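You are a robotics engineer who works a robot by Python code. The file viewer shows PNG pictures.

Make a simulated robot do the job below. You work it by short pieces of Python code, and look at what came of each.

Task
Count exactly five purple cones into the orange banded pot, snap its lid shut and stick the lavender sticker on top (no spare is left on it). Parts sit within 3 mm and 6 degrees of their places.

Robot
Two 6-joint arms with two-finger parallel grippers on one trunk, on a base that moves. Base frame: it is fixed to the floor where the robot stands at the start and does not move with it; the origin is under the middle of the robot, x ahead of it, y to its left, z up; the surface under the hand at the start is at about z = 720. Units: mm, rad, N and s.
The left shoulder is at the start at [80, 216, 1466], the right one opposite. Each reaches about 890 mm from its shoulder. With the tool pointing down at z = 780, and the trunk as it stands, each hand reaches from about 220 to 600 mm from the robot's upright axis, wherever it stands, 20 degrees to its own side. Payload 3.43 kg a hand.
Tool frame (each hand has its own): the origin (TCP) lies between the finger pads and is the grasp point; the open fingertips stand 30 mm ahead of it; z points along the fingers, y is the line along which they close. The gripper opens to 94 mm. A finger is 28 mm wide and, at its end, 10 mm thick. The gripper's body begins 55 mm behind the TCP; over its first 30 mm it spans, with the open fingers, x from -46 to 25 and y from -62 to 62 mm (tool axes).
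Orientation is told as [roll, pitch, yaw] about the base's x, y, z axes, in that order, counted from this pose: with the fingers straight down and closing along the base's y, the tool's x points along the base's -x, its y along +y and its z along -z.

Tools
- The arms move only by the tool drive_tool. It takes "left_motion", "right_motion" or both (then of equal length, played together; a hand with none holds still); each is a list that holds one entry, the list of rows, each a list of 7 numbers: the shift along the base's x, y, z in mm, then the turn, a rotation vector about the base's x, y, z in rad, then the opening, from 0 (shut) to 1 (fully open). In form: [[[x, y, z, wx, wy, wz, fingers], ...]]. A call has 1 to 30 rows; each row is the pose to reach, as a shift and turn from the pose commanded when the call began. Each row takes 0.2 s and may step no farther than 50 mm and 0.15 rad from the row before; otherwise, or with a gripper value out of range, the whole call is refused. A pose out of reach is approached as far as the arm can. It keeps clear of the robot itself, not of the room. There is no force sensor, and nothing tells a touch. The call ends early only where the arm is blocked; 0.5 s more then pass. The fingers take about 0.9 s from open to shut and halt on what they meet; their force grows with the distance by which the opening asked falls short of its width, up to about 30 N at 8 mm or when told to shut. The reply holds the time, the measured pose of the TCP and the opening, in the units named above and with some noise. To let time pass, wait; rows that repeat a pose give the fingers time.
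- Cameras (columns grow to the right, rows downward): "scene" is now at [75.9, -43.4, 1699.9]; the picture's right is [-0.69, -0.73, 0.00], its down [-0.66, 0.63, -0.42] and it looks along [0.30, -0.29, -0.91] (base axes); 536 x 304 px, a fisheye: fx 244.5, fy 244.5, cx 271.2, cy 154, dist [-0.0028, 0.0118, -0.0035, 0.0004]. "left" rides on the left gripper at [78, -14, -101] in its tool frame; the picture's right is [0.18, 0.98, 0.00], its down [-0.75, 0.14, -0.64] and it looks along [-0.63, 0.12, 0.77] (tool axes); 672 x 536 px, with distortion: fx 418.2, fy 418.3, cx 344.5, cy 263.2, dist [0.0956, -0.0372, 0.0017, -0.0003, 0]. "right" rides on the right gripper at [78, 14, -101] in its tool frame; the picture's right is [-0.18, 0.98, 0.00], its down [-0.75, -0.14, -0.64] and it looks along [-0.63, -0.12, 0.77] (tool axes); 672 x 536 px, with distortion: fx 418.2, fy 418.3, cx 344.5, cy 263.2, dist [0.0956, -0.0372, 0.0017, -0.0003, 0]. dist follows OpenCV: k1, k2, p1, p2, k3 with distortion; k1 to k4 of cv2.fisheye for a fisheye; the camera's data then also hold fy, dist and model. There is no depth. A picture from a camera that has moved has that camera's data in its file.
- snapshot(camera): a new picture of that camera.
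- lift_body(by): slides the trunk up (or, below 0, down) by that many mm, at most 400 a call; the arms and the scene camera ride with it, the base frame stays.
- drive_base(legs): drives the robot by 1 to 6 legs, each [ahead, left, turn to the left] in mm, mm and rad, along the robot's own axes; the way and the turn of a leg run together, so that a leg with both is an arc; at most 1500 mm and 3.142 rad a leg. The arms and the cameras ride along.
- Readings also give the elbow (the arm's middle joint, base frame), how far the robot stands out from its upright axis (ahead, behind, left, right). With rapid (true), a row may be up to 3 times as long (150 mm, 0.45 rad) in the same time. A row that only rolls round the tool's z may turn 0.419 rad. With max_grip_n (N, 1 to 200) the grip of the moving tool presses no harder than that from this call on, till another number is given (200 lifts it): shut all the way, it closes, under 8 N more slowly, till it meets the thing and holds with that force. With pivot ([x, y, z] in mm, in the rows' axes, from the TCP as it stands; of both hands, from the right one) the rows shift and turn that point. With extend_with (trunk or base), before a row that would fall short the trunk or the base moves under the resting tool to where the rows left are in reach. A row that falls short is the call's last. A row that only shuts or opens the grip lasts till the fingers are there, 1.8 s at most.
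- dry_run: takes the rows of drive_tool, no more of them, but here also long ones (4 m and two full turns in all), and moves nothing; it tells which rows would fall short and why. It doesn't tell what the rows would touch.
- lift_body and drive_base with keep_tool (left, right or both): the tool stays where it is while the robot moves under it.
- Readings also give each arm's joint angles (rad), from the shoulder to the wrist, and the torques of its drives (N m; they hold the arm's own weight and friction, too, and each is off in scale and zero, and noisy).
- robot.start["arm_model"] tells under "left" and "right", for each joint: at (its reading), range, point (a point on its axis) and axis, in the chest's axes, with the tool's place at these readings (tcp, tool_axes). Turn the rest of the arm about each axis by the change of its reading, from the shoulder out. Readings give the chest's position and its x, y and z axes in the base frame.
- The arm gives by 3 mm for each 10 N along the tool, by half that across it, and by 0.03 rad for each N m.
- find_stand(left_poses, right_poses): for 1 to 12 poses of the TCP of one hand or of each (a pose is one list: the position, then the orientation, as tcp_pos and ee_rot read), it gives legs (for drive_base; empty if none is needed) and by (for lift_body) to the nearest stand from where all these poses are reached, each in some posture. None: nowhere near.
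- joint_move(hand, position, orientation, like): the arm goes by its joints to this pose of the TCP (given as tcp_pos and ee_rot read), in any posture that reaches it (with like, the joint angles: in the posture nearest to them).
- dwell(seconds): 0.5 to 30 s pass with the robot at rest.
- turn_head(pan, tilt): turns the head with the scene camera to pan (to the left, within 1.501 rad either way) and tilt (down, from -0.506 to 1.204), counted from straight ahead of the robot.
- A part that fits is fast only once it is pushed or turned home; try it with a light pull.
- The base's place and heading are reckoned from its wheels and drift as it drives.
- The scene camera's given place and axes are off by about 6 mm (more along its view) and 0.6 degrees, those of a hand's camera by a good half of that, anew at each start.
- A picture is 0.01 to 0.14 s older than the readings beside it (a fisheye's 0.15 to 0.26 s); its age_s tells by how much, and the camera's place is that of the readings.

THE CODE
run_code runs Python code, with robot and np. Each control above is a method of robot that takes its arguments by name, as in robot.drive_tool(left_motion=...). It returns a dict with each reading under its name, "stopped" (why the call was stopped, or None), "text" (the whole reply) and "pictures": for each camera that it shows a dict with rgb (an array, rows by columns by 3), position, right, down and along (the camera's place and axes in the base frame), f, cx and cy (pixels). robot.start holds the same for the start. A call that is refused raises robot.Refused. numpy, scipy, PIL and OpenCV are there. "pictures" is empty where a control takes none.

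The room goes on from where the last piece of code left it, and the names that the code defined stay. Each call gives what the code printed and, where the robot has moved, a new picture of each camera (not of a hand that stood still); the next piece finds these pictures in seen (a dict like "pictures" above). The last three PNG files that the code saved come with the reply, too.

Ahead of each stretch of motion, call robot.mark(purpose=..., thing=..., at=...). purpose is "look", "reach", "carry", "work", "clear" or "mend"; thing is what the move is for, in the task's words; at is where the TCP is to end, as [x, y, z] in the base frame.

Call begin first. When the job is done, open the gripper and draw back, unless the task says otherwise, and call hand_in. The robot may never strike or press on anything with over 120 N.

Request:
begin()

```text
The code runs in /workdir/runs/start0.
time_s: 0.0
left_tcp_pos: [532.8, -16.3, 1060.1]
left_ee_rot: [0.0, -0.001, 0.0]
left_gripper_width: 94.1
left_joint angles: [-0.475, 0.494, 0.0, 1.517, 0.0, -2.011, 0.475]
left_joint torques: [1.19, 17.16, 0.33, 6.34, 0.01, 0.03, -0.03]
left_elbow: [259.2, 122.6, 1163.2]
right_tcp_pos: [454.2, -449.3, 988.8]
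right_ee_rot: [0.0, 0.0, -0.001]
right_gripper_width: 94.2
right_joint angles: [0.557, 0.258, 0.0, 1.649, 0.0, -1.906, -0.557]
right_joint torques: [0.74, 11.41, 0.96, 8.41, -0.02, 0.08, -0.08]
right_elbow: [189.5, -281.8, 1124.6]
trunk travel left (down, up): [-797.0, 43.0]
robot x, y, heading: [-2.3, -0.8, 0.001]
stands out: [584.0, 332.0, 310.0, 511.0]
chest position: [0.5, 0.2, 1465.7]
chest axes: [[1.0, 0.0, -0.0002], [0.0, 1.0, 0.0001], [0.0002, -0.0001, 1.0]]
head pan, tilt: [-0.759, 1.14]
at 0 s; pictures: scene, right, left
```

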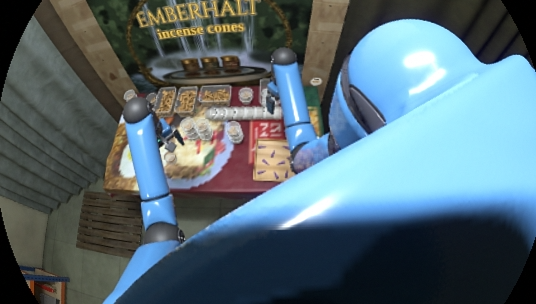

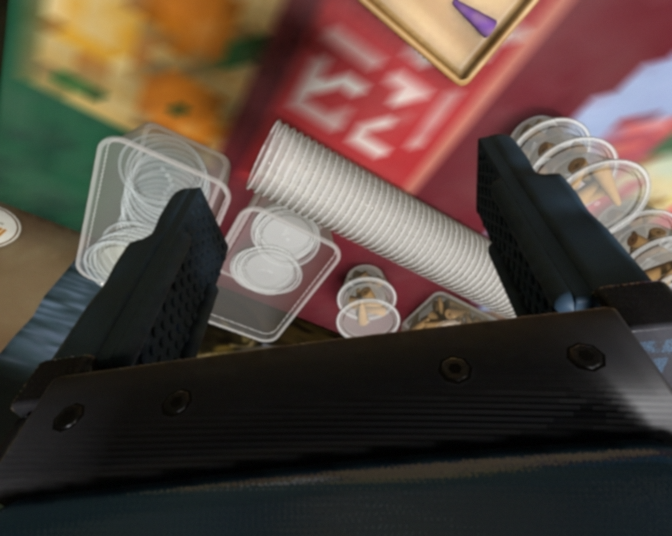

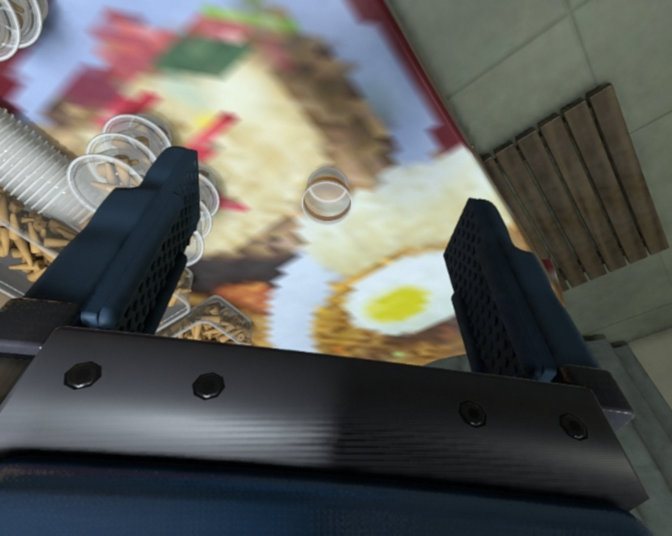

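```python
import cv2, json
from PIL import Image
print(robot.start.keys())
for k,p in robot.start['pictures'].items():
    print(k,{a:(b if a!='rgb' else b.shape) for a,b in p.items()})
print(robot.start['arm_model'])
r=robot.snapshot(camera='scene')
p=r['pictures']['scene']
im=Image.fromarray(p['rgb'])
im.crop((90,40,350,210)).resize((1560,1020),Image.LANCZOS).save('s.png')
```

```text
dict_keys(['stopped', 'text', 'time_s', 'left_tcp_pos', 'left_ee_rot', 'left_gripper_width', 'left_joint angles', 'left_joint torques', 'left_elbow', 'right_tcp_pos', 'right_ee_rot', 'right_gripper_width', 'right_joint angles', 'right_joint torques', 'right_elbow', 'trunk travel left (down, up)', 'robot x, y, heading', 'stands out', 'chest position', 'chest axes', 'head pan, tilt', 'pictures', 'arm_model'])
scene {'position': array([  75.9,  -43.4, 1699.9]), 'right': array([-6.887e-01, -7.251e-01,  1.000e-04]), 'down': array([-0.6589,  0.6258, -0.4174]), 'along': array([ 0.3026, -0.2875, -0.9087]), 'f': 244.5, 'cx': 271.2, 'cy': 154.0, 'fy': 244.5, 'dist': array([-0.0028,  0.0118, -0.0035,  0.0004]), 'model': 'fisheye', 'age_s': 0.221, 'rgb': (304, 536, 3)}
right {'position': array([ 376.1, -435. , 1089.3]), 'right': array([1.858e-01, 9.826e-01, 9.000e-04]), 'down': array([ 0.7533, -0.143 ,  0.6419]), 'along': array([ 0.6309, -0.1186, -0.7667]), 'f': 418.2, 'cx': 344.5, 'cy': 263.2, 'fy': 418.3, 'dist': array([ 0.0956, -0.0372,  0.0017, -0.0003,  0.    ]), 'model': 'radial', 'age_s': 0.017, 'rgb': (536, 672, 3)}
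left {'position': array([ 453.8,  -30.2, 1162.4]), 'right': array([-0.1847,  0.9828, -0.001 ]), 'down': array([0.7529, 0.1422, 0.6425]), 'along': array([ 0.6317,  0.1178, -0.7662]), 'f': 418.2, 'cx': 344.5, 'cy': 263.2, 'fy': 418.3, 'dist': array([ 0.0956, -0.0372,  0.0017, -0.0003,  0.    ]), 'model': 'radial', 'age_s': 0.053, 'rgb': (536, 672, 3)}
{'left': {'at': [-0.47508, 0.4948, 0.0, 1.51704, 0.0, -2.00992, 0.47508], 'range': [[-1.8675, 1.8675], [-1.15192, 2.16421], [0.0, 0.0], [0.03491, 2.56563], [-2.86234, 2.86234], [-2.00713, 2.00713], [-3.00197, 3.00197]], 'point': [[79.6, 215.8, 102.1], [79.7, 215.8, 0.2], [125.6, 192.2, -95.5], [261.7, 122.1, -301.1], [357.5, 72.9, -291.2], [531.1, -16.4, -199.0], [531.3, -16.5, -269.0]], 'axis': [[-0.0002, 0.0001, 1.0], [-0.4574, -0.8893, 0.0], [0.0, 0.0, 0.0], [-0.4574, -0.8893, 0.0], [-0.8041, 0.4136, -0.4271], [-0.4574, -0.8893, 0.0], [-0.0018, 0.0009, 1.0]], 'slides': [False, False, False, False, False, False, False], 'tcp': [531.5, -16.6, -404.0], 'tool_axes': [[-1.0, 0.0, -0.0018], [0.0, 1.0, -0.0009], [0.0018, -0.0009, -1.0]]}, 'right': {'at': [0.55728, 0.25796, 0.0, 1.64881, 0.0, -1.90677, -0.55728], 'range': [[-1.8675, 1.8675], [-1.15192, 2.16421], [0.0, 0.0], [0.03491, 2.56563], [-2.86234, 2.86234], [-2.00713, 2.00713], [-3.00197, 3.00197]], 'point': [[79.6, -215.5, 102.1], [79.7, -215.5, 0.3], [103.2, -230.2, -104.9], [188.6, -283.4, -340.7], [280.4, -340.5, -342.1], [453.4, -448.4, -270.9], [453.4, -448.4, -340.9]], 'axis': [[0.0002, -0.0001, -1.0], [-0.5289, -0.8487, 0.0], [0.0, 0.0, 0.0], [-0.5289, -0.8487, 0.0], [0.8011, -0.4993, 0.33], [-0.5289, -0.8487, 0.0], [0.0003, -0.0002, -1.0]], 'slides': [False, False, False, False, False, False, False], 'tcp': [453.4, -448.4, -475.9], 'tool_axes': [[-1.0, 0.0, -0.0003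], [0.0, 1.0, -0.0002], [0.0003, -0.0002, -1.0]]}}
at 0 s; pictures: s.png
```

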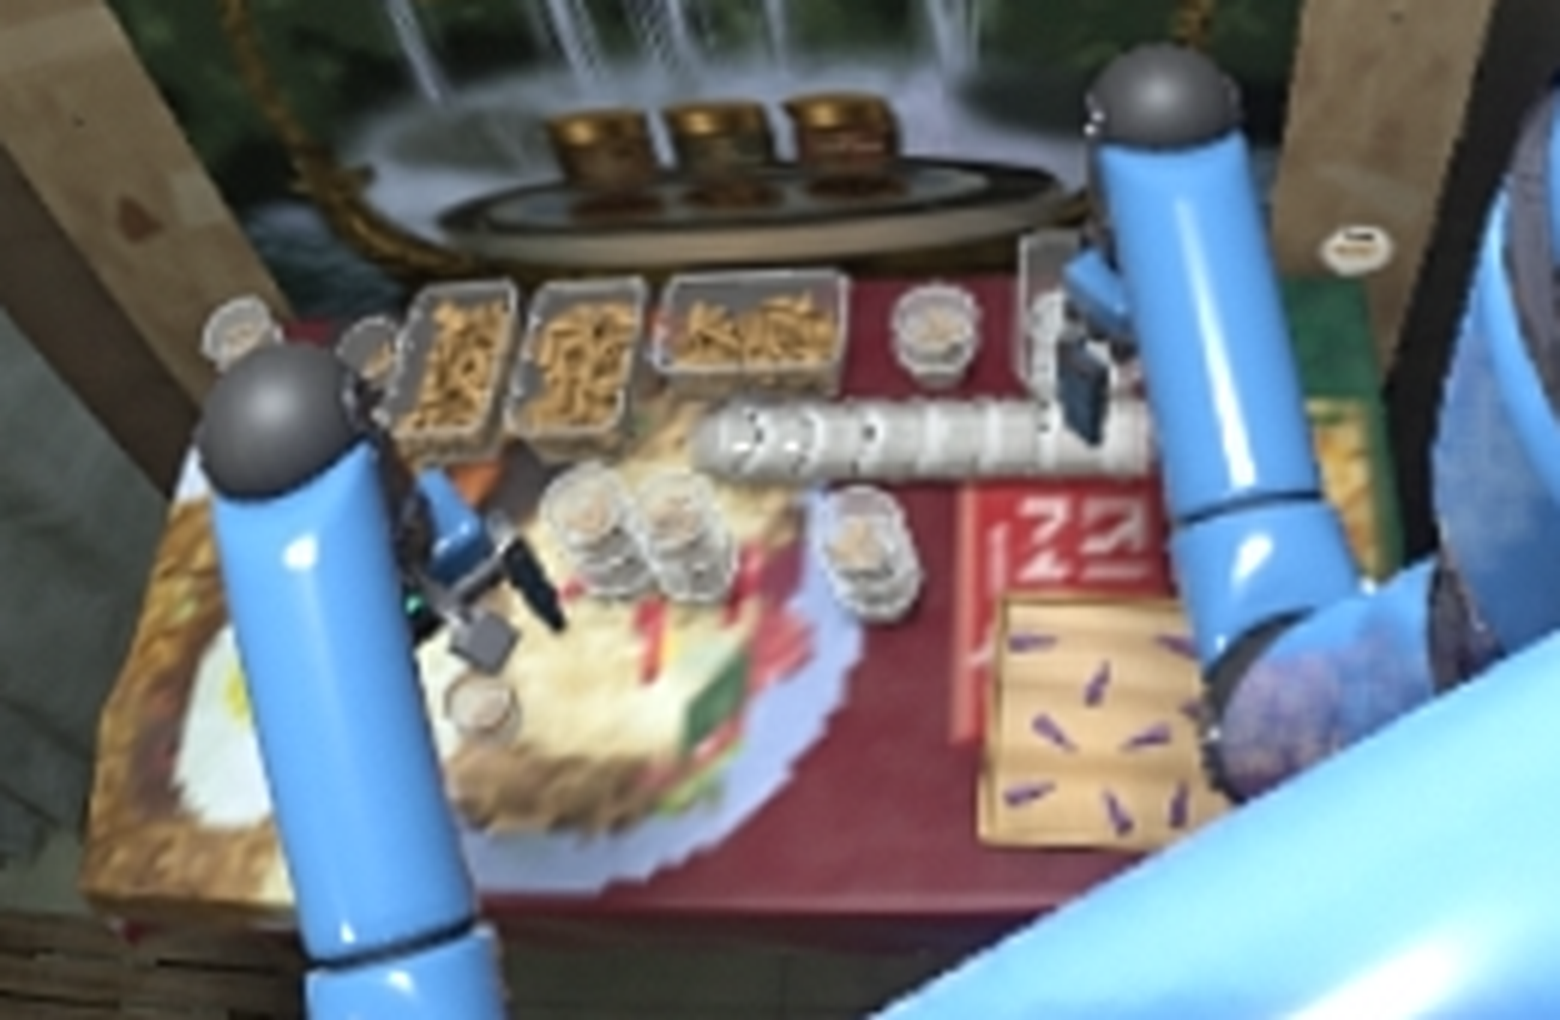

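```python
def proj(p,P):
    P=np.atleast_2d(np.array(P,float))
    R=np.array([p['right'],p['down'],p['along']])
    c=(P-p['position'])@R.T
    if p['model']=='fisheye':
        r=np.hypot(c[:,0],c[:,1]); th=np.arctan2(r,c[:,2]); k=p['dist']
        td=th*(1+k[0]*th**2+k[1]*th**4+k[2]*th**6+k[3]*th**8)
        s=td/np.maximum(r,1e-9)
        return np.stack([p['f']*c[:,0]*s+p['cx'],p['fy']*c[:,1]*s+p['cy']],1)
    z=np.where(c[:,2]>1,c[:,2],np.nan)
    x=c[:,0]/z;y=c[:,1]/z;k1,k2,p1,p2,k3=p['dist'];r2=x*x+y*y
    r2=np.where(r2<1.8,r2,np.nan)
    d=1+k1*r2+k2*r2**2+k3*r2**3
    xd=x*d+2*p1*x*y+p2*(r2+2*x*x);yd=y*d+p1*(r2+2*y*y)+2*p2*x*y
    return np.stack([p['f']*xd+p['cx'],p['fy']*yd+p['cy']],1)
def ray(p,uv):
    uv=np.atleast_2d(np.array(uv,float))
    K=np.array([[p['f'],0,p['cx']],[0,p['fy'],p['cy']],[0,0,1]])
    if p['model']=='fisheye':
        n=cv2.fisheye.undistortPoints(uv.reshape(-1,1,2),K,np.array(p['dist'],float)).reshape(-1,2)
    else:
        n=cv2.undistortPointsIter(uv.reshape(-1,1,2),K,np.array(p['dist'],float),None,None,(3,50,1e-9)).reshape(-1,2)
    R=np.array([p['right'],p['down'],p['along']])
    d=np.c_[n,np.ones(len(n))]@R
    return d/np.linalg.norm(d,axis=1,keepdims=True)
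def hit(p,uv,z=720):
    d=ray(p,uv);o=np.array(p['position'])
    return o+d*((z-o[2])/d[:,2:3])
def ortho(p,x0,x1,y0,y1,z=720,s=1.0,grid=50,fn=None):
    # picture up = +x, left = +y
    xs=np.arange(x1,x0,-1/s);ys=np.arange(y1,y0,-1/s)
    X,Y=np.meshgrid(xs,ys,indexing='ij')
    uv=proj(p,np.c_[X.ravel(),Y.ravel(),np.full(X.size,z)]).reshape(*X.shape,2)
    uv=np.nan_to_num(uv,nan=-10).astype(np.float32)
    im=cv2.remap(p['rgb'],uv[...,0],uv[...,1],cv2.INTER_CUBIC).copy()
    if grid:
        for x in np.arange(np.ceil(x0/grid)*grid,x1,grid):
            r=int(round((x1-x)*s));cv2.line(im,(0,r),(12,r),(0,255,255),1);cv2.putText(im,str(int(x)),(14,r+4),0,0.4,(0,255,255),1)
            for y in np.arange(np.ceil(y0/grid)*grid,y1,grid):
                c=int(round((y1-y)*s));cv2.drawMarker(im,(c,r),(0,255,255),cv2.MARKER_CROSS,5,1)
        for y in np.arange(np.ceil(y0/grid)*grid,y1,grid):
            c=int(round((y1-y)*s));cv2.putText(im,str(int(y)),(c-14,12),0,0.4,(0,255,255),1)
    if fn: Image.fromarray(im).save(fn)
    return im
def crop(p,box,k,fn):
    x0,y0,x1,y1=box
    Image.fromarray(p['rgb']).crop(box).resize(((x1-x0)*k,(y1-y0)*k),Image.BICUBIC).save(fn)
S0=robot.start['pictures']
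ortho(S0['scene'],-200,1100,-1000,400,s=0.9,grid=100,fn='a.png')
ortho(S0['left'],200,1000,-500,400,s=1.2,grid=100,fn='b.png')
ortho(S0['right'],100,900,-1000,-100,s=1.2,grid=100,fn='c.png');
```

```text
at 0 s; pictures: a.png, b.png, c.png
```

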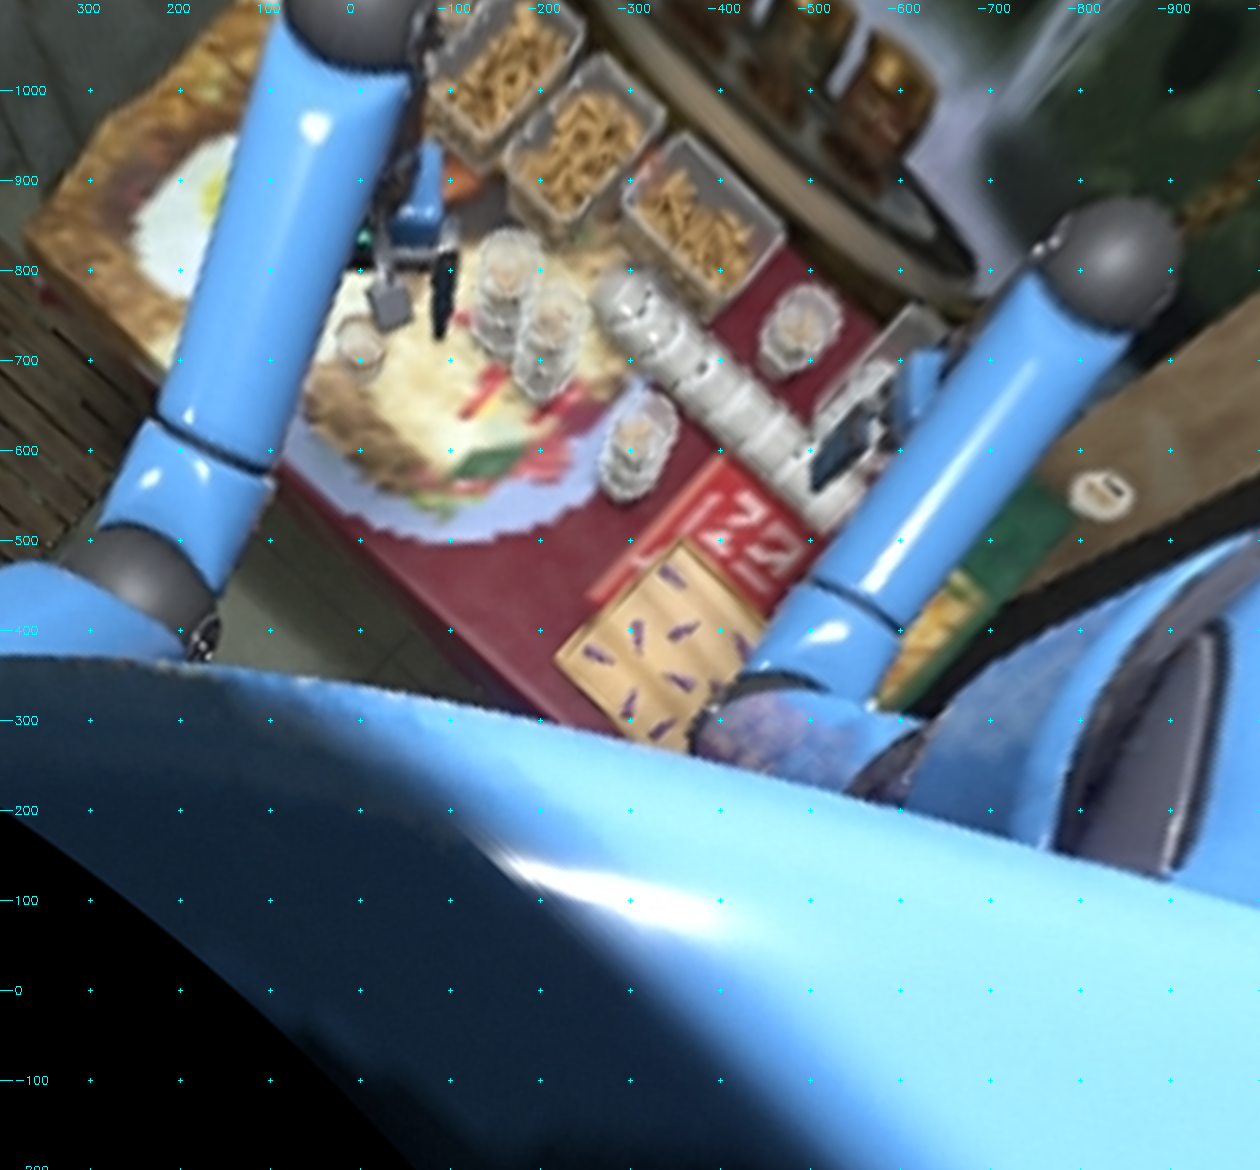

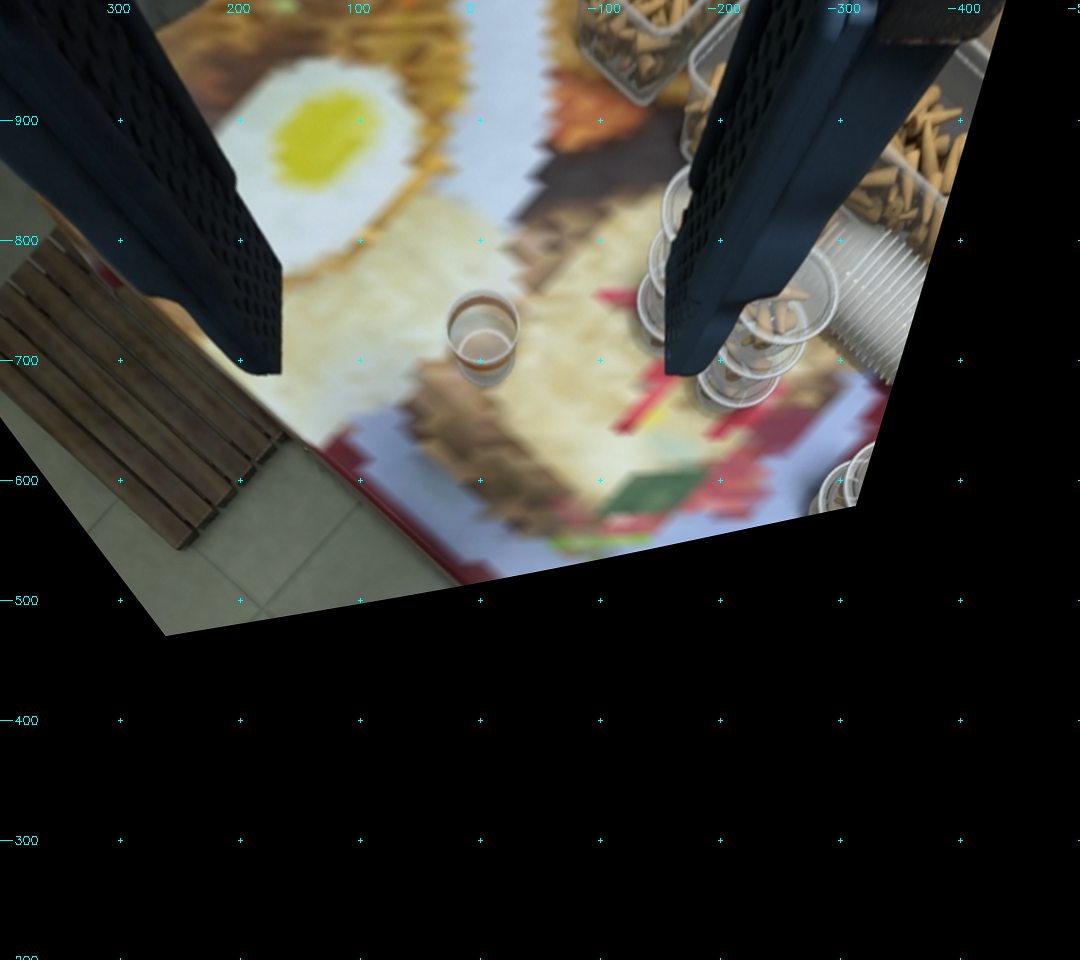

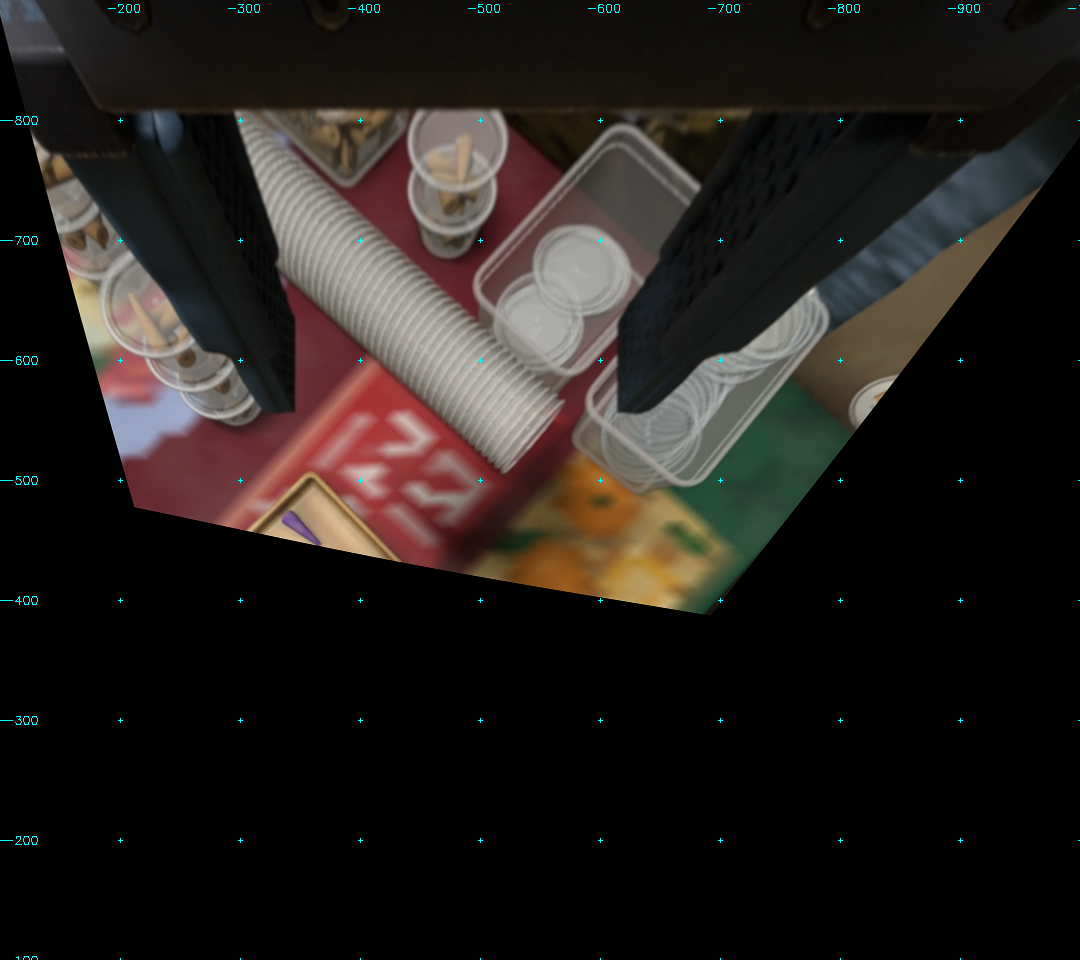

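```python
robot.mark(purpose='look',thing='lid and lavender sticker',at=[454,-449,989])
r=robot.turn_head(pan=-1.2,tilt=0.75)
print(r['text'])
p=robot.snapshot(camera='scene')['pictures']['scene']
print(p['position'])
crop(p,(0,0,536,304),3,'a.png')
```

```text
time_s: 1.3
left_tcp_pos: [532.8, -16.4, 1060.1]
left_ee_rot: [0.0, -0.001, 0.0]
left_gripper_width: 94.1
left_joint angles: [-0.475, 0.494, 0.0, 1.517, 0.0, -2.011, 0.475]
left_joint torques: [1.16, 17.21, 0.41, 6.06, -0.01, 0.03, -0.03]
left_elbow: [259.2, 122.6, 1163.2]
right_tcp_pos: [454.2, -449.4, 988.8]
right_ee_rot: [0.0, 0.0, -0.001]
right_gripper_width: 94.2
right_joint angles: [0.557, 0.258, 0.0, 1.649, 0.0, -1.906, -0.557]
right_joint torques: [0.62, 11.28, 1.03, 8.31, -0.03, 0.07, -0.09]
right_elbow: [189.5, -281.8, 1124.6]
trunk travel left (down, up): [-797.0, 43.0]
robot x, y, heading: [-2.3, -0.8, 0.001]
stands out: [584.0, 332.0, 309.0, 511.0]
chest position: [0.6, 0.1, 1465.7]
chest axes: [[1.0, 0.0, -0.0003], [0.0, 1.0, 0.0002], [0.0003, -0.0002, 1.0]]
head pan, tilt: [-1.199, 0.752]
[  62.1  -81.5 1729.3]
at 1 s; pictures: scene, a.png
```

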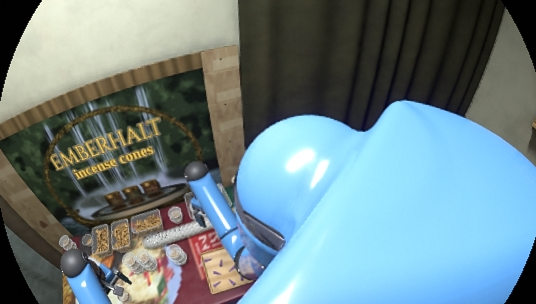

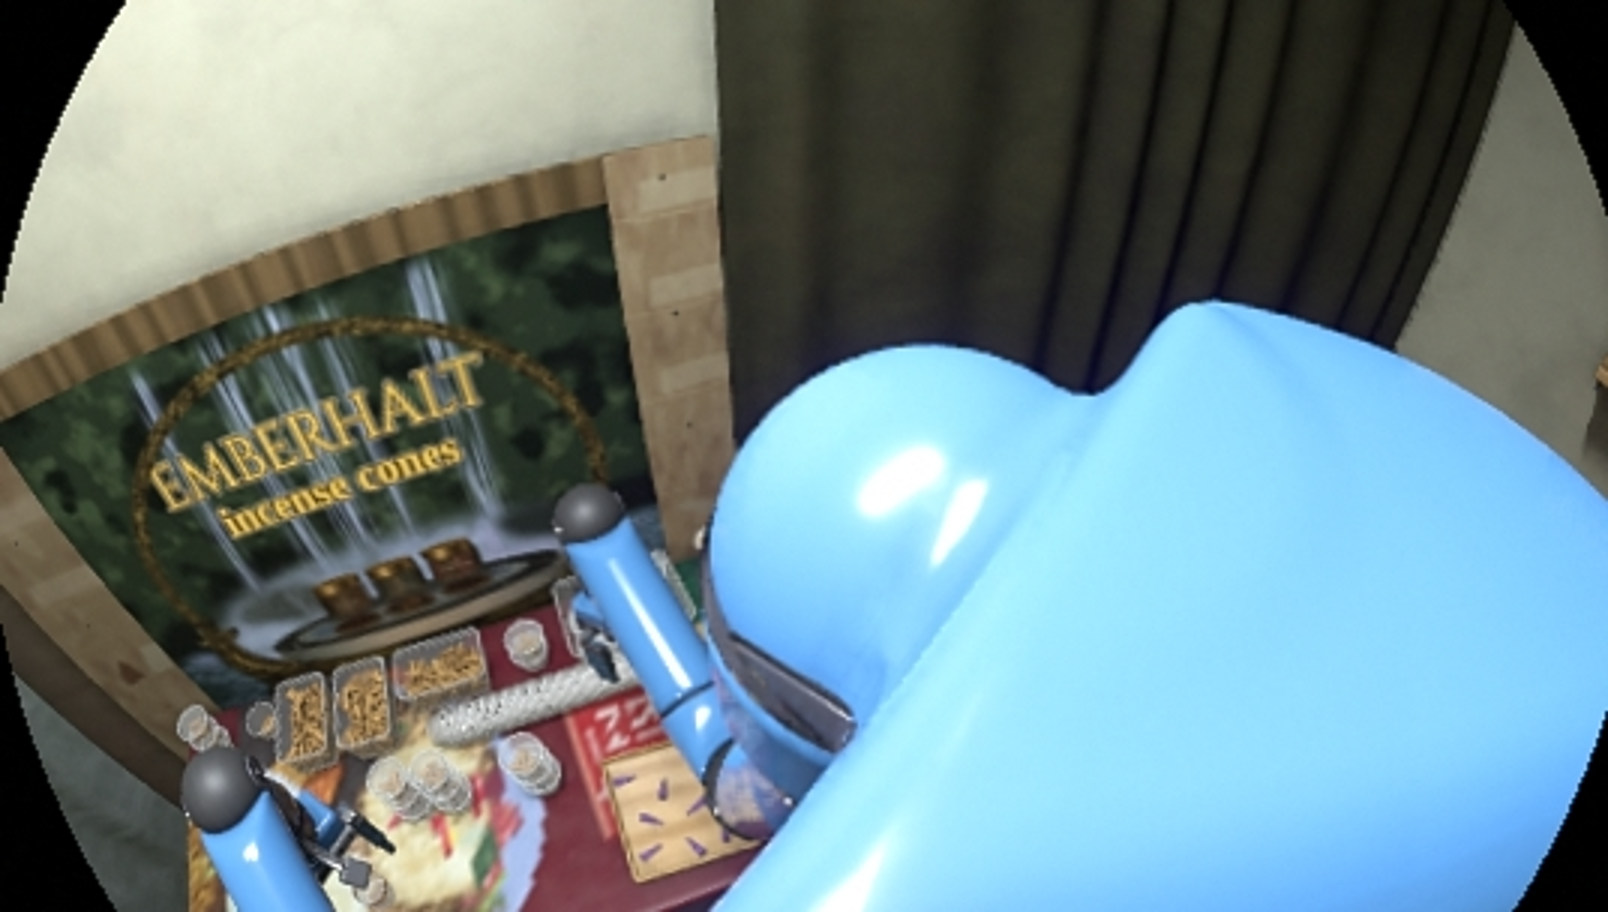

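```python
robot.mark(purpose='reach',thing='purple cones',at=[171,-488,989])
r=robot.drive_base(legs=[[73,191,-0.732]])
print(r['text'])
r=robot.turn_head(pan=0.0,tilt=0.95)
p=robot.snapshot(camera='scene')['pictures']['scene']
print(p['position'])
crop(p,(0,0,536,304),3,'a.png')
```

```text
time_s: 4.1
left_tcp_pos: [518.5, -219.6, 1061.3]
left_ee_rot: [-0.002, -0.003, -0.731]
left_gripper_width: 94.1
left_joint angles: [-0.475, 0.496, 0.0, 1.517, 0.0, -2.011, 0.475]
left_joint torques: [1.22, 17.01, 0.42, 6.1, 0.03, 0.02, -0.02]
left_elbow: [408.7, 64.7, 1163.9]
right_tcp_pos: [171.6, -488.7, 988.4]
right_ee_rot: [0.001, -0.001, -0.73]
right_gripper_width: 94.2
right_joint angles: [0.557, 0.258, 0.0, 1.648, 0.0, -1.906, -0.557]
right_joint torques: [0.62, 10.96, 1.07, 8.4, -0.1, 0.08, -0.11]
right_elbow: [83.0, -191.3, 1128.3]
trunk travel left (down, up): [-797.0, 43.0]
robot x, y, heading: [136.2, 147.0, -0.729]
stands out: [585.0, 400.0, 374.0, 510.0]
chest position: [134.0, 147.5, 1465.5]
chest axes: [[0.7454, -0.6666, -0.0004], [0.6666, 0.7454, -0.0006], [0.0007, 0.0002, 1.0]]
head pan, tilt: [-1.199, 0.752]
[ 211.8   75.9 1713.2]
at 6 s; pictures: scene, right, left, a.png
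```

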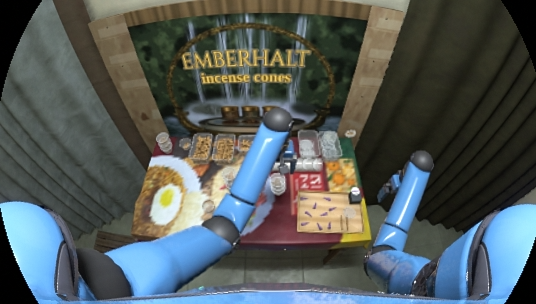

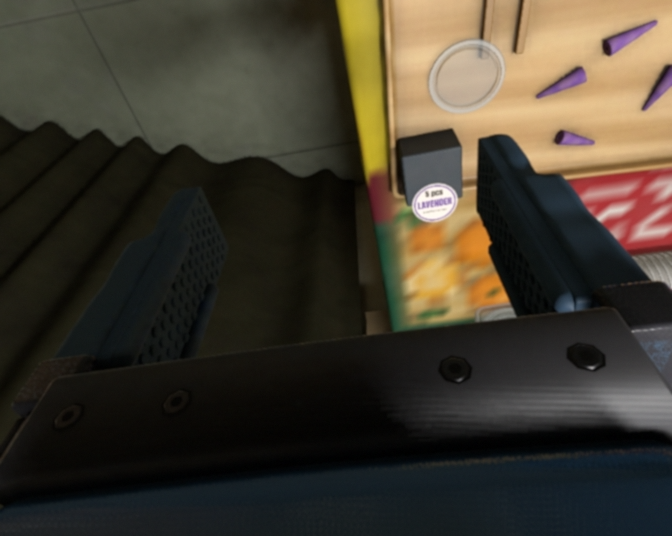

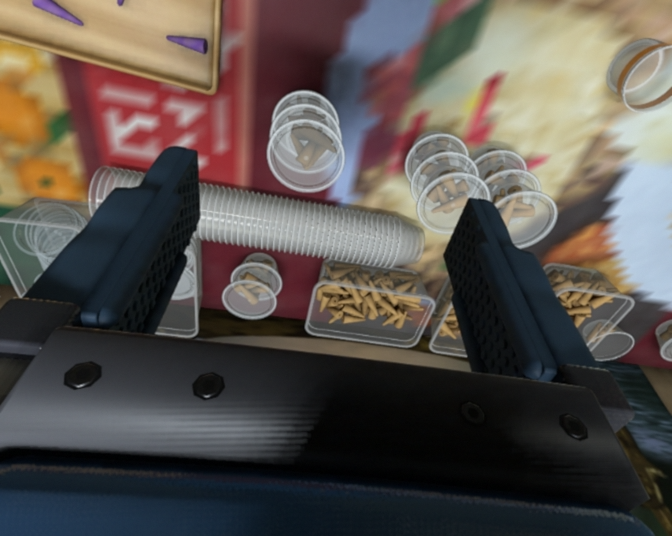

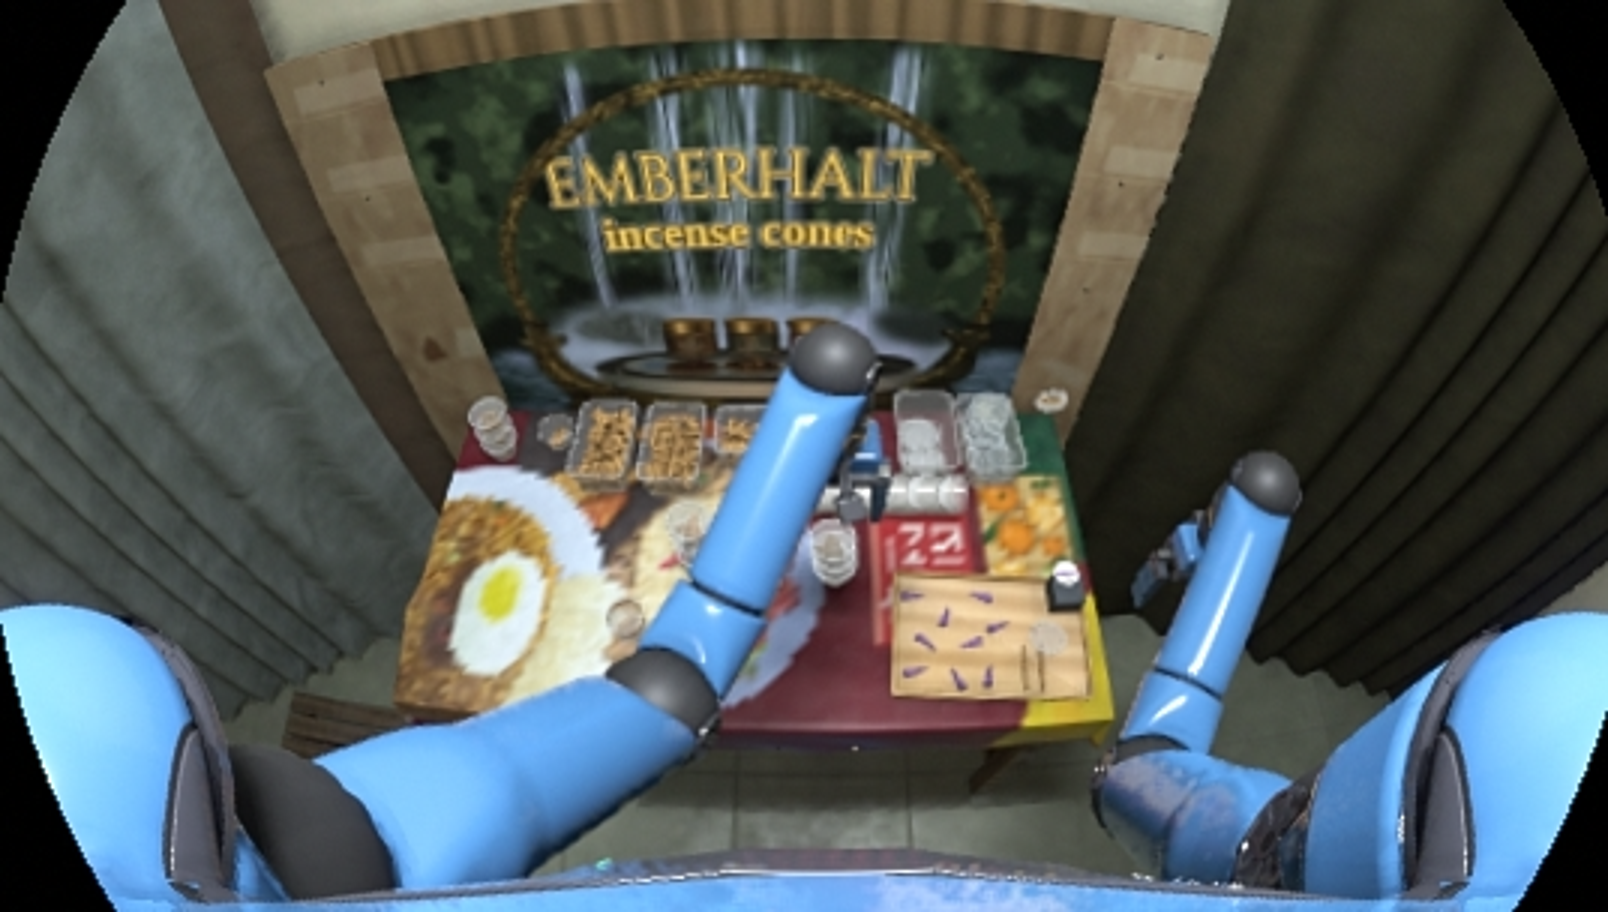

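```python
H=-0.729
RT=np.array([[np.cos(H),-np.sin(H),0],[np.sin(H),np.cos(H),0],[0,0,1]])  # table frame -> base
def toT(p):
    q=dict(p)
    for k in ('position','right','down','along'): q[k]=RT.T@np.array(p[k])
    return q
def snap(c): return toT(robot.snapshot(camera=c)['pictures'][c])
S1={c:snap(c) for c in ('scene','left','right')}
for c in S1: print(c,S1[c]['position'])
crop(S1['right'],(370,0,672,250),5,'a.png')
ortho(S1['scene'],300,950,-300,600,s=1.5,grid=50,fn='b.png')
ortho(S1['right'],380,680,-260,60,z=725,s=4,grid=20,fn='c.png');
```

```text
scene [ 107.41028121  197.69441442 1713.2       ]
left [ 456.12458131  167.24155082 1162.1       ]
right [ 376.7302473  -236.71387955 1088.5       ]
at 6 s; pictures: a.png, b.png, c.png
```

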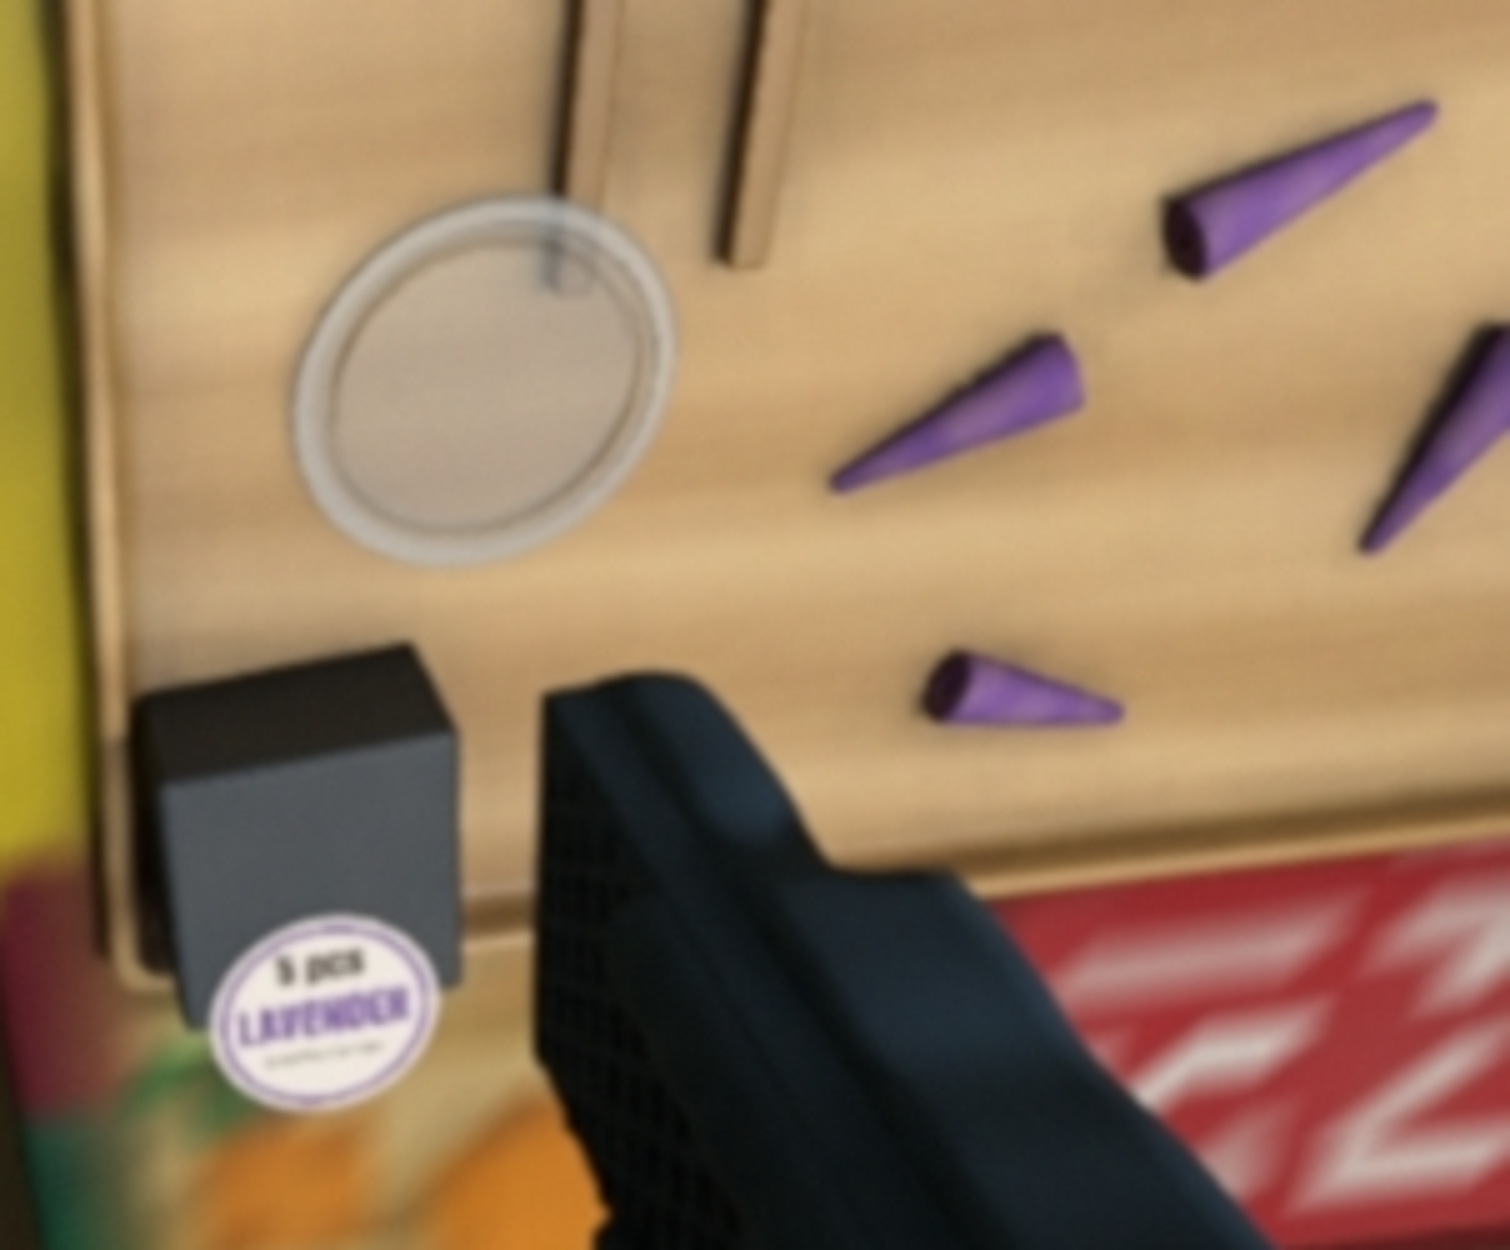

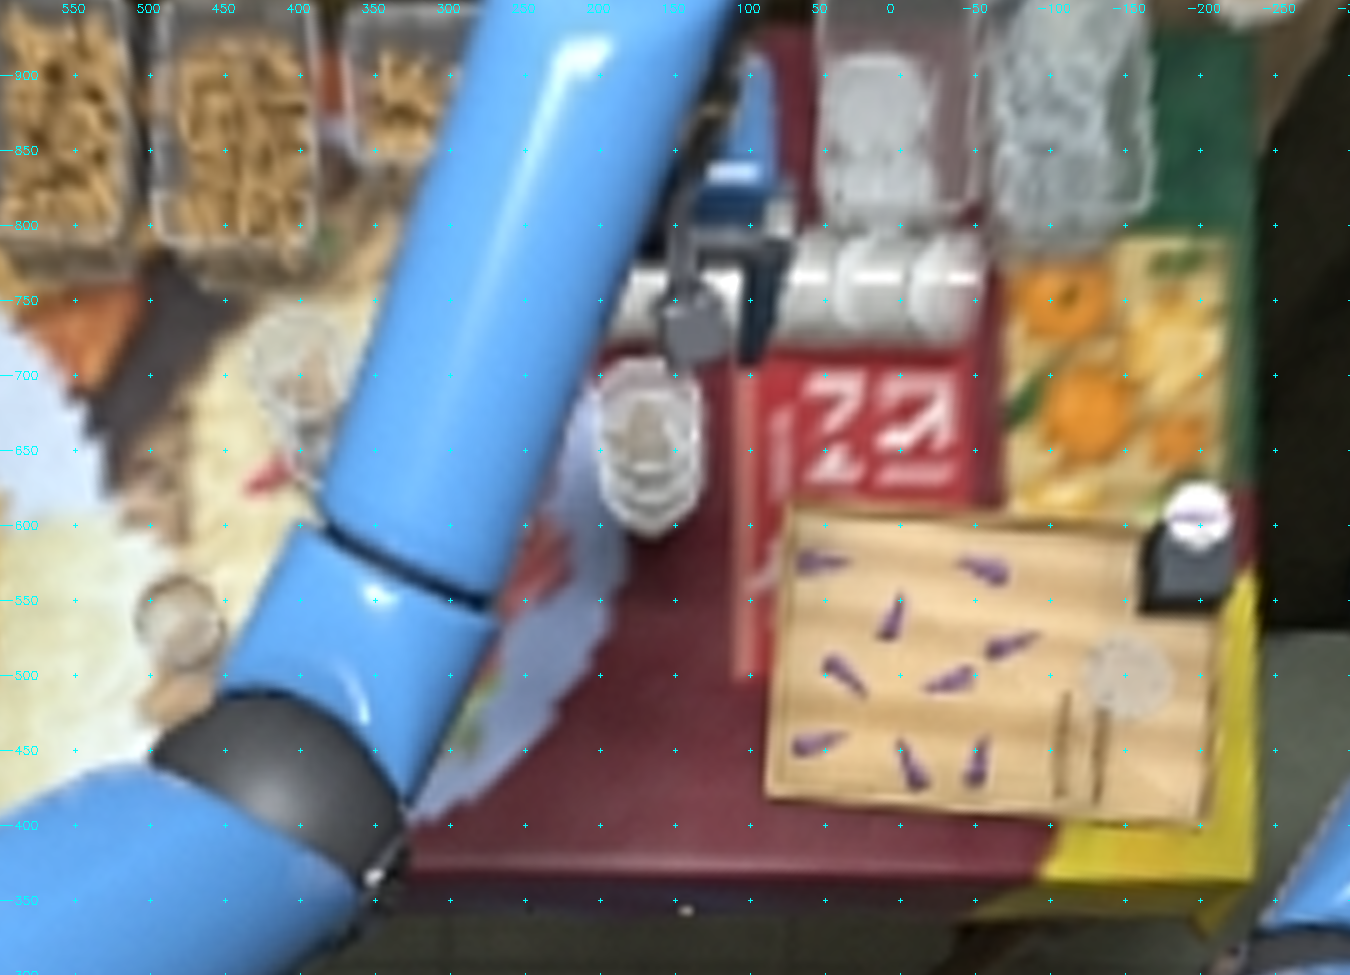

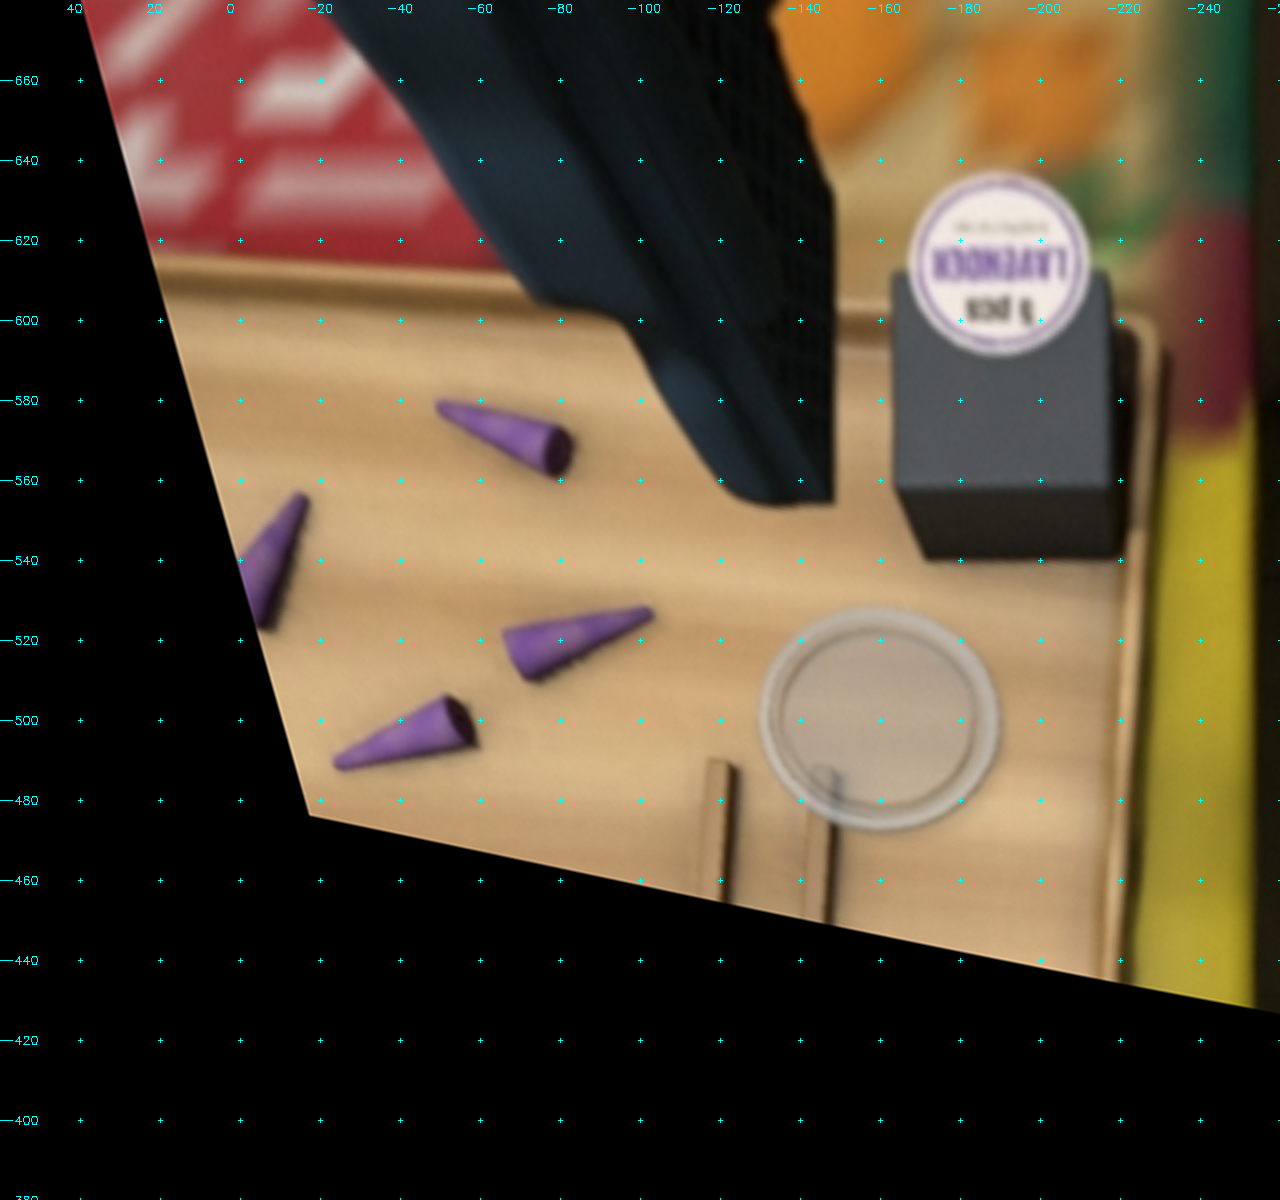

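```python
from scipy.spatial.transform import Rotation as Rot
from scipy.optimize import least_squares
AM=robot.start['arm_model']
def fk(side,q):
    m=AM[side];R=np.eye(3);t=np.zeros(3);pts=[]
    for i in range(7):
        a=np.array(m['axis'][i]);p0=np.array(m['point'][i])
        pts.append(R@p0+t)
        if np.linalg.norm(a)<.5: continue
        Ri=Rot.from_rotvec(a/np.linalg.norm(a)*(q[i]-m['at'][i])).as_matrix()
        t=t+R@(p0-Ri@p0);R=R@Ri
    return R@np.array(m['tcp'])+t, R@np.array(m['tool_axes']).T, pts
R0=np.diag([-1.,1,-1])
def rpy2R(rpy): return Rot.from_euler('xyz',rpy).as_matrix()@R0
def ik(side,P,Rm,chest,q0=None):
    m=AM[side];idx=[0,1,3,4,5,6];rg=np.array(m['range'])[idx]
    if q0 is None: q0=np.array([0,0.4,0,1.2,0,-1.6,0.])
    def f(x):
        q=np.zeros(7);q[idx]=x;p,R,_=fk(side,q)
        return np.r_[p+chest-P,200*Rot.from_matrix(R@Rm.T).as_rotvec()]
    s=least_squares(f,np.clip(np.array(q0)[idx],rg[:,0]+1e-4,rg[:,1]-1e-4),bounds=(rg[:,0],rg[:,1]))
    q=np.zeros(7);q[idx]=s.x
    return q,np.linalg.norm(s.fun)
poses={'cone':(450,50,752),'cone2':(440,-50,752),'coneup':(450,0,840),'mid':(490,150,860),'pot':(525,470,790),'potup':(525,470,860),'lid':(500,-160,752),'lidup':(500,-160,840),'stk':(610,-195,780),'stkup':(610,-195,850)}
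for ch in [(4,200,1266),(4,200,1166),(40,280,1296),(40,280,1246),(4,290,1266),(60,260,1286)]:
    print(ch)
    for k,P in poses.items():
        q,e=ik('right',np.array(P),rpy2R([0,0,0]),np.array(ch))
        print('  ',k,q.round(2),round(e,1))
crop(S1['left'],(580,20,672,130),10,'a.png')
crop(S0['left'],(280,150,380,240),10,'b.png')
```

```text
(4, 200, 1266)
   cone [-0.18  0.05  0.    1.79  0.   -1.85  0.18] 0.0
   cone2 [ 0.1   0.02  0.    1.84  0.   -1.85 -0.1 ] 0.0
   coneup [-0.04  0.06  0.    2.04  0.   -2.01  0.04] 20.8
   mid [-0.39  0.27  0.    1.82  0.   -2.01  0.39] 21.0
   pot [-0.83  1.07  0.    0.22  0.   -1.22  0.83] 19.0
   potup [-0.83  1.17  0.    0.22  0.   -1.38  0.83] 1.6
   lid [ 0.33  0.24  0.    1.55  0.   -1.79 -0.33] 0.0
   lidup [ 0.33  0.28  0.    1.76  0.   -2.01 -0.33] 9.1
   stk [ 0.33  0.6   0.    1.07  0.   -1.67 -0.33] 0.0
   stkup [ 0.33  0.63  0.    1.25  0.   -1.88 -0.33] 0.0
(4, 200, 1166)
   cone [-0.18  0.07  0.    2.05  0.   -2.01  0.18] 26.9
   cone2 [ 0.1   0.03  0.    2.1   0.   -2.01 -0.1 ] 28.1
   coneup [-0.04  0.04  0.    2.28  0.   -2.01  0.04] 74.7
   mid [-0.39  0.27  0.    2.05  0.   -2.01  0.39] 75.2
   pot [-0.83  1.09  0.    0.48  0.   -1.57  0.83] 0.0
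   potup [-0.83  1.09  0.    0.71  0.   -1.79  0.83] 0.0
   lid [ 0.33  0.28  0.    1.79  0.   -2.01 -0.33] 16.0
   lidup [ 0.33  0.27  0.    2.   -0.   -2.01 -0.33] 64.3
   stk [ 0.33  0.65  0.    1.31  0.   -1.96 -0.33] 0.0
   stkup [ 0.33  0.69  0.    1.4   0.   -2.01 -0.33] 28.4
(40, 280, 1296)
   cone [ 0.04 -0.07  0.    1.83  0.   -1.76 -0.04] 0.0
   cone2 [ 0.34 -0.04  0.    1.81  0.   -1.76 -0.34] 0.0
   coneup [ 0.19 -0.02  0.    2.05  0.   -2.01 -0.19] 6.1
   mid [-0.23  0.1   0.    1.96  0.   -2.01  0.23] 13.8
   pot [-0.79  0.68  0.    0.87  0.   -1.55  0.79] 0.0
   potup [-0.79  0.67  0.    1.1   0.   -1.78  0.79] 0.0
   lid [ 0.53  0.24  0.    1.46  0.   -1.7  -0.53] 0.0
   lidup [ 0.53  0.28  0.    1.69  0.   -1.96 -0.53] 0.0
   stk [ 0.49  0.61  0.    0.97  0.   -1.58 -0.49] 0.0
   stkup [ 0.49  0.61  0.    1.19  0.   -1.8  -0.49] 0.0
(40, 280, 1246)
   cone [ 0.04 -0.05  0.    1.97  0.   -1.92 -0.04] 0.0
   cone2 [ 0.34 -0.02  0.    1.94  0.   -1.92 -0.34] 0.0
   coneup [ 0.19 -0.04  0.    2.19  0.   -2.01 -0.19] 33.5
   mid [-0.23  0.08  0.    2.1   0.   -2.01  0.23] 41.4
   pot [-0.79  0.67  0.    1.05  0.   -1.72  0.79] 0.0
   potup [-0.79  0.7   0.    1.21  0.   -1.91  0.79] 0.0
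   lid [ 0.53  0.25  0.    1.6   0.   -1.85 -0.53] 0.0
   lidup [ 0.53  0.28  0.    1.81 -0.   -2.01 -0.53] 20.4
   stk [ 0.49  0.6   0.    1.14  0.   -1.74 -0.49] 0.0
   stkup [ 0.49  0.64  0.    1.3   0.   -1.94 -0.49] 0.0
(4, 290, 1266)
   cone [ 0.07  0.04  0.    1.81  0.   -1.85 -0.07] 0.0
   cone2 [ 0.34  0.07  0.    1.77  0.   -1.84 -0.34] 0.0
   coneup [ 0.2   0.08  0.    2.01  0.   -2.01 -0.2 ] 20.1
   mid [-0.18  0.19  0.    1.92  0.   -2.01  0.18] 26.0
   pot [-0.73  0.75  0.    0.84  0.   -1.59  0.73] 0.0
   potup [-0.73  0.75  0.    1.05  0.   -1.8   0.73] 0.0
   lid [ 0.51  0.35  0.    1.4   0.   -1.75 -0.51] 0.0
   lidup [ 0.51  0.4   0.    1.61  0.   -2.   -0.51] 0.0
   stk [ 0.47  0.75  0.    0.81  0.   -1.56 -0.47] 0.0
   stkup [ 0.47  0.75  0.    1.04  0.   -1.78 -0.47] 0.0
(60, 260, 1286)
   cone [-0.02 -0.12  0.    1.92  0.   -1.8   0.02] 0.0
   cone2 [ 0.3  -0.11  0.    1.91  0.   -1.8  -0.3 ] 0.0
   coneup [ 0.14 -0.09  0.    2.15  0.   -2.01 -0.14] 12.3
   mid [-0.29  0.05  0.    2.04  0.   -2.01  0.29] 20.8
   pot [-0.83  0.68  0.    0.91  0.   -1.59  0.83] 0.0
   potup [-0.83  0.68  0.    1.12  0.   -1.8   0.83] 0.0
   lid [ 0.52  0.16  0.    1.59  0.   -1.76 -0.52] 0.0
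   lidup [ 0.52  0.21  0.    1.81  0.   -2.01 -0.52] 3.0
   stk [ 0.47  0.51  0.    1.17  0.   -1.68 -0.47] 0.0
   stkup [ 0.47  0.53  0.    1.36  0.   -1.89 -0.47] 0.0
at 6 s; pictures: a.png, b.png
```

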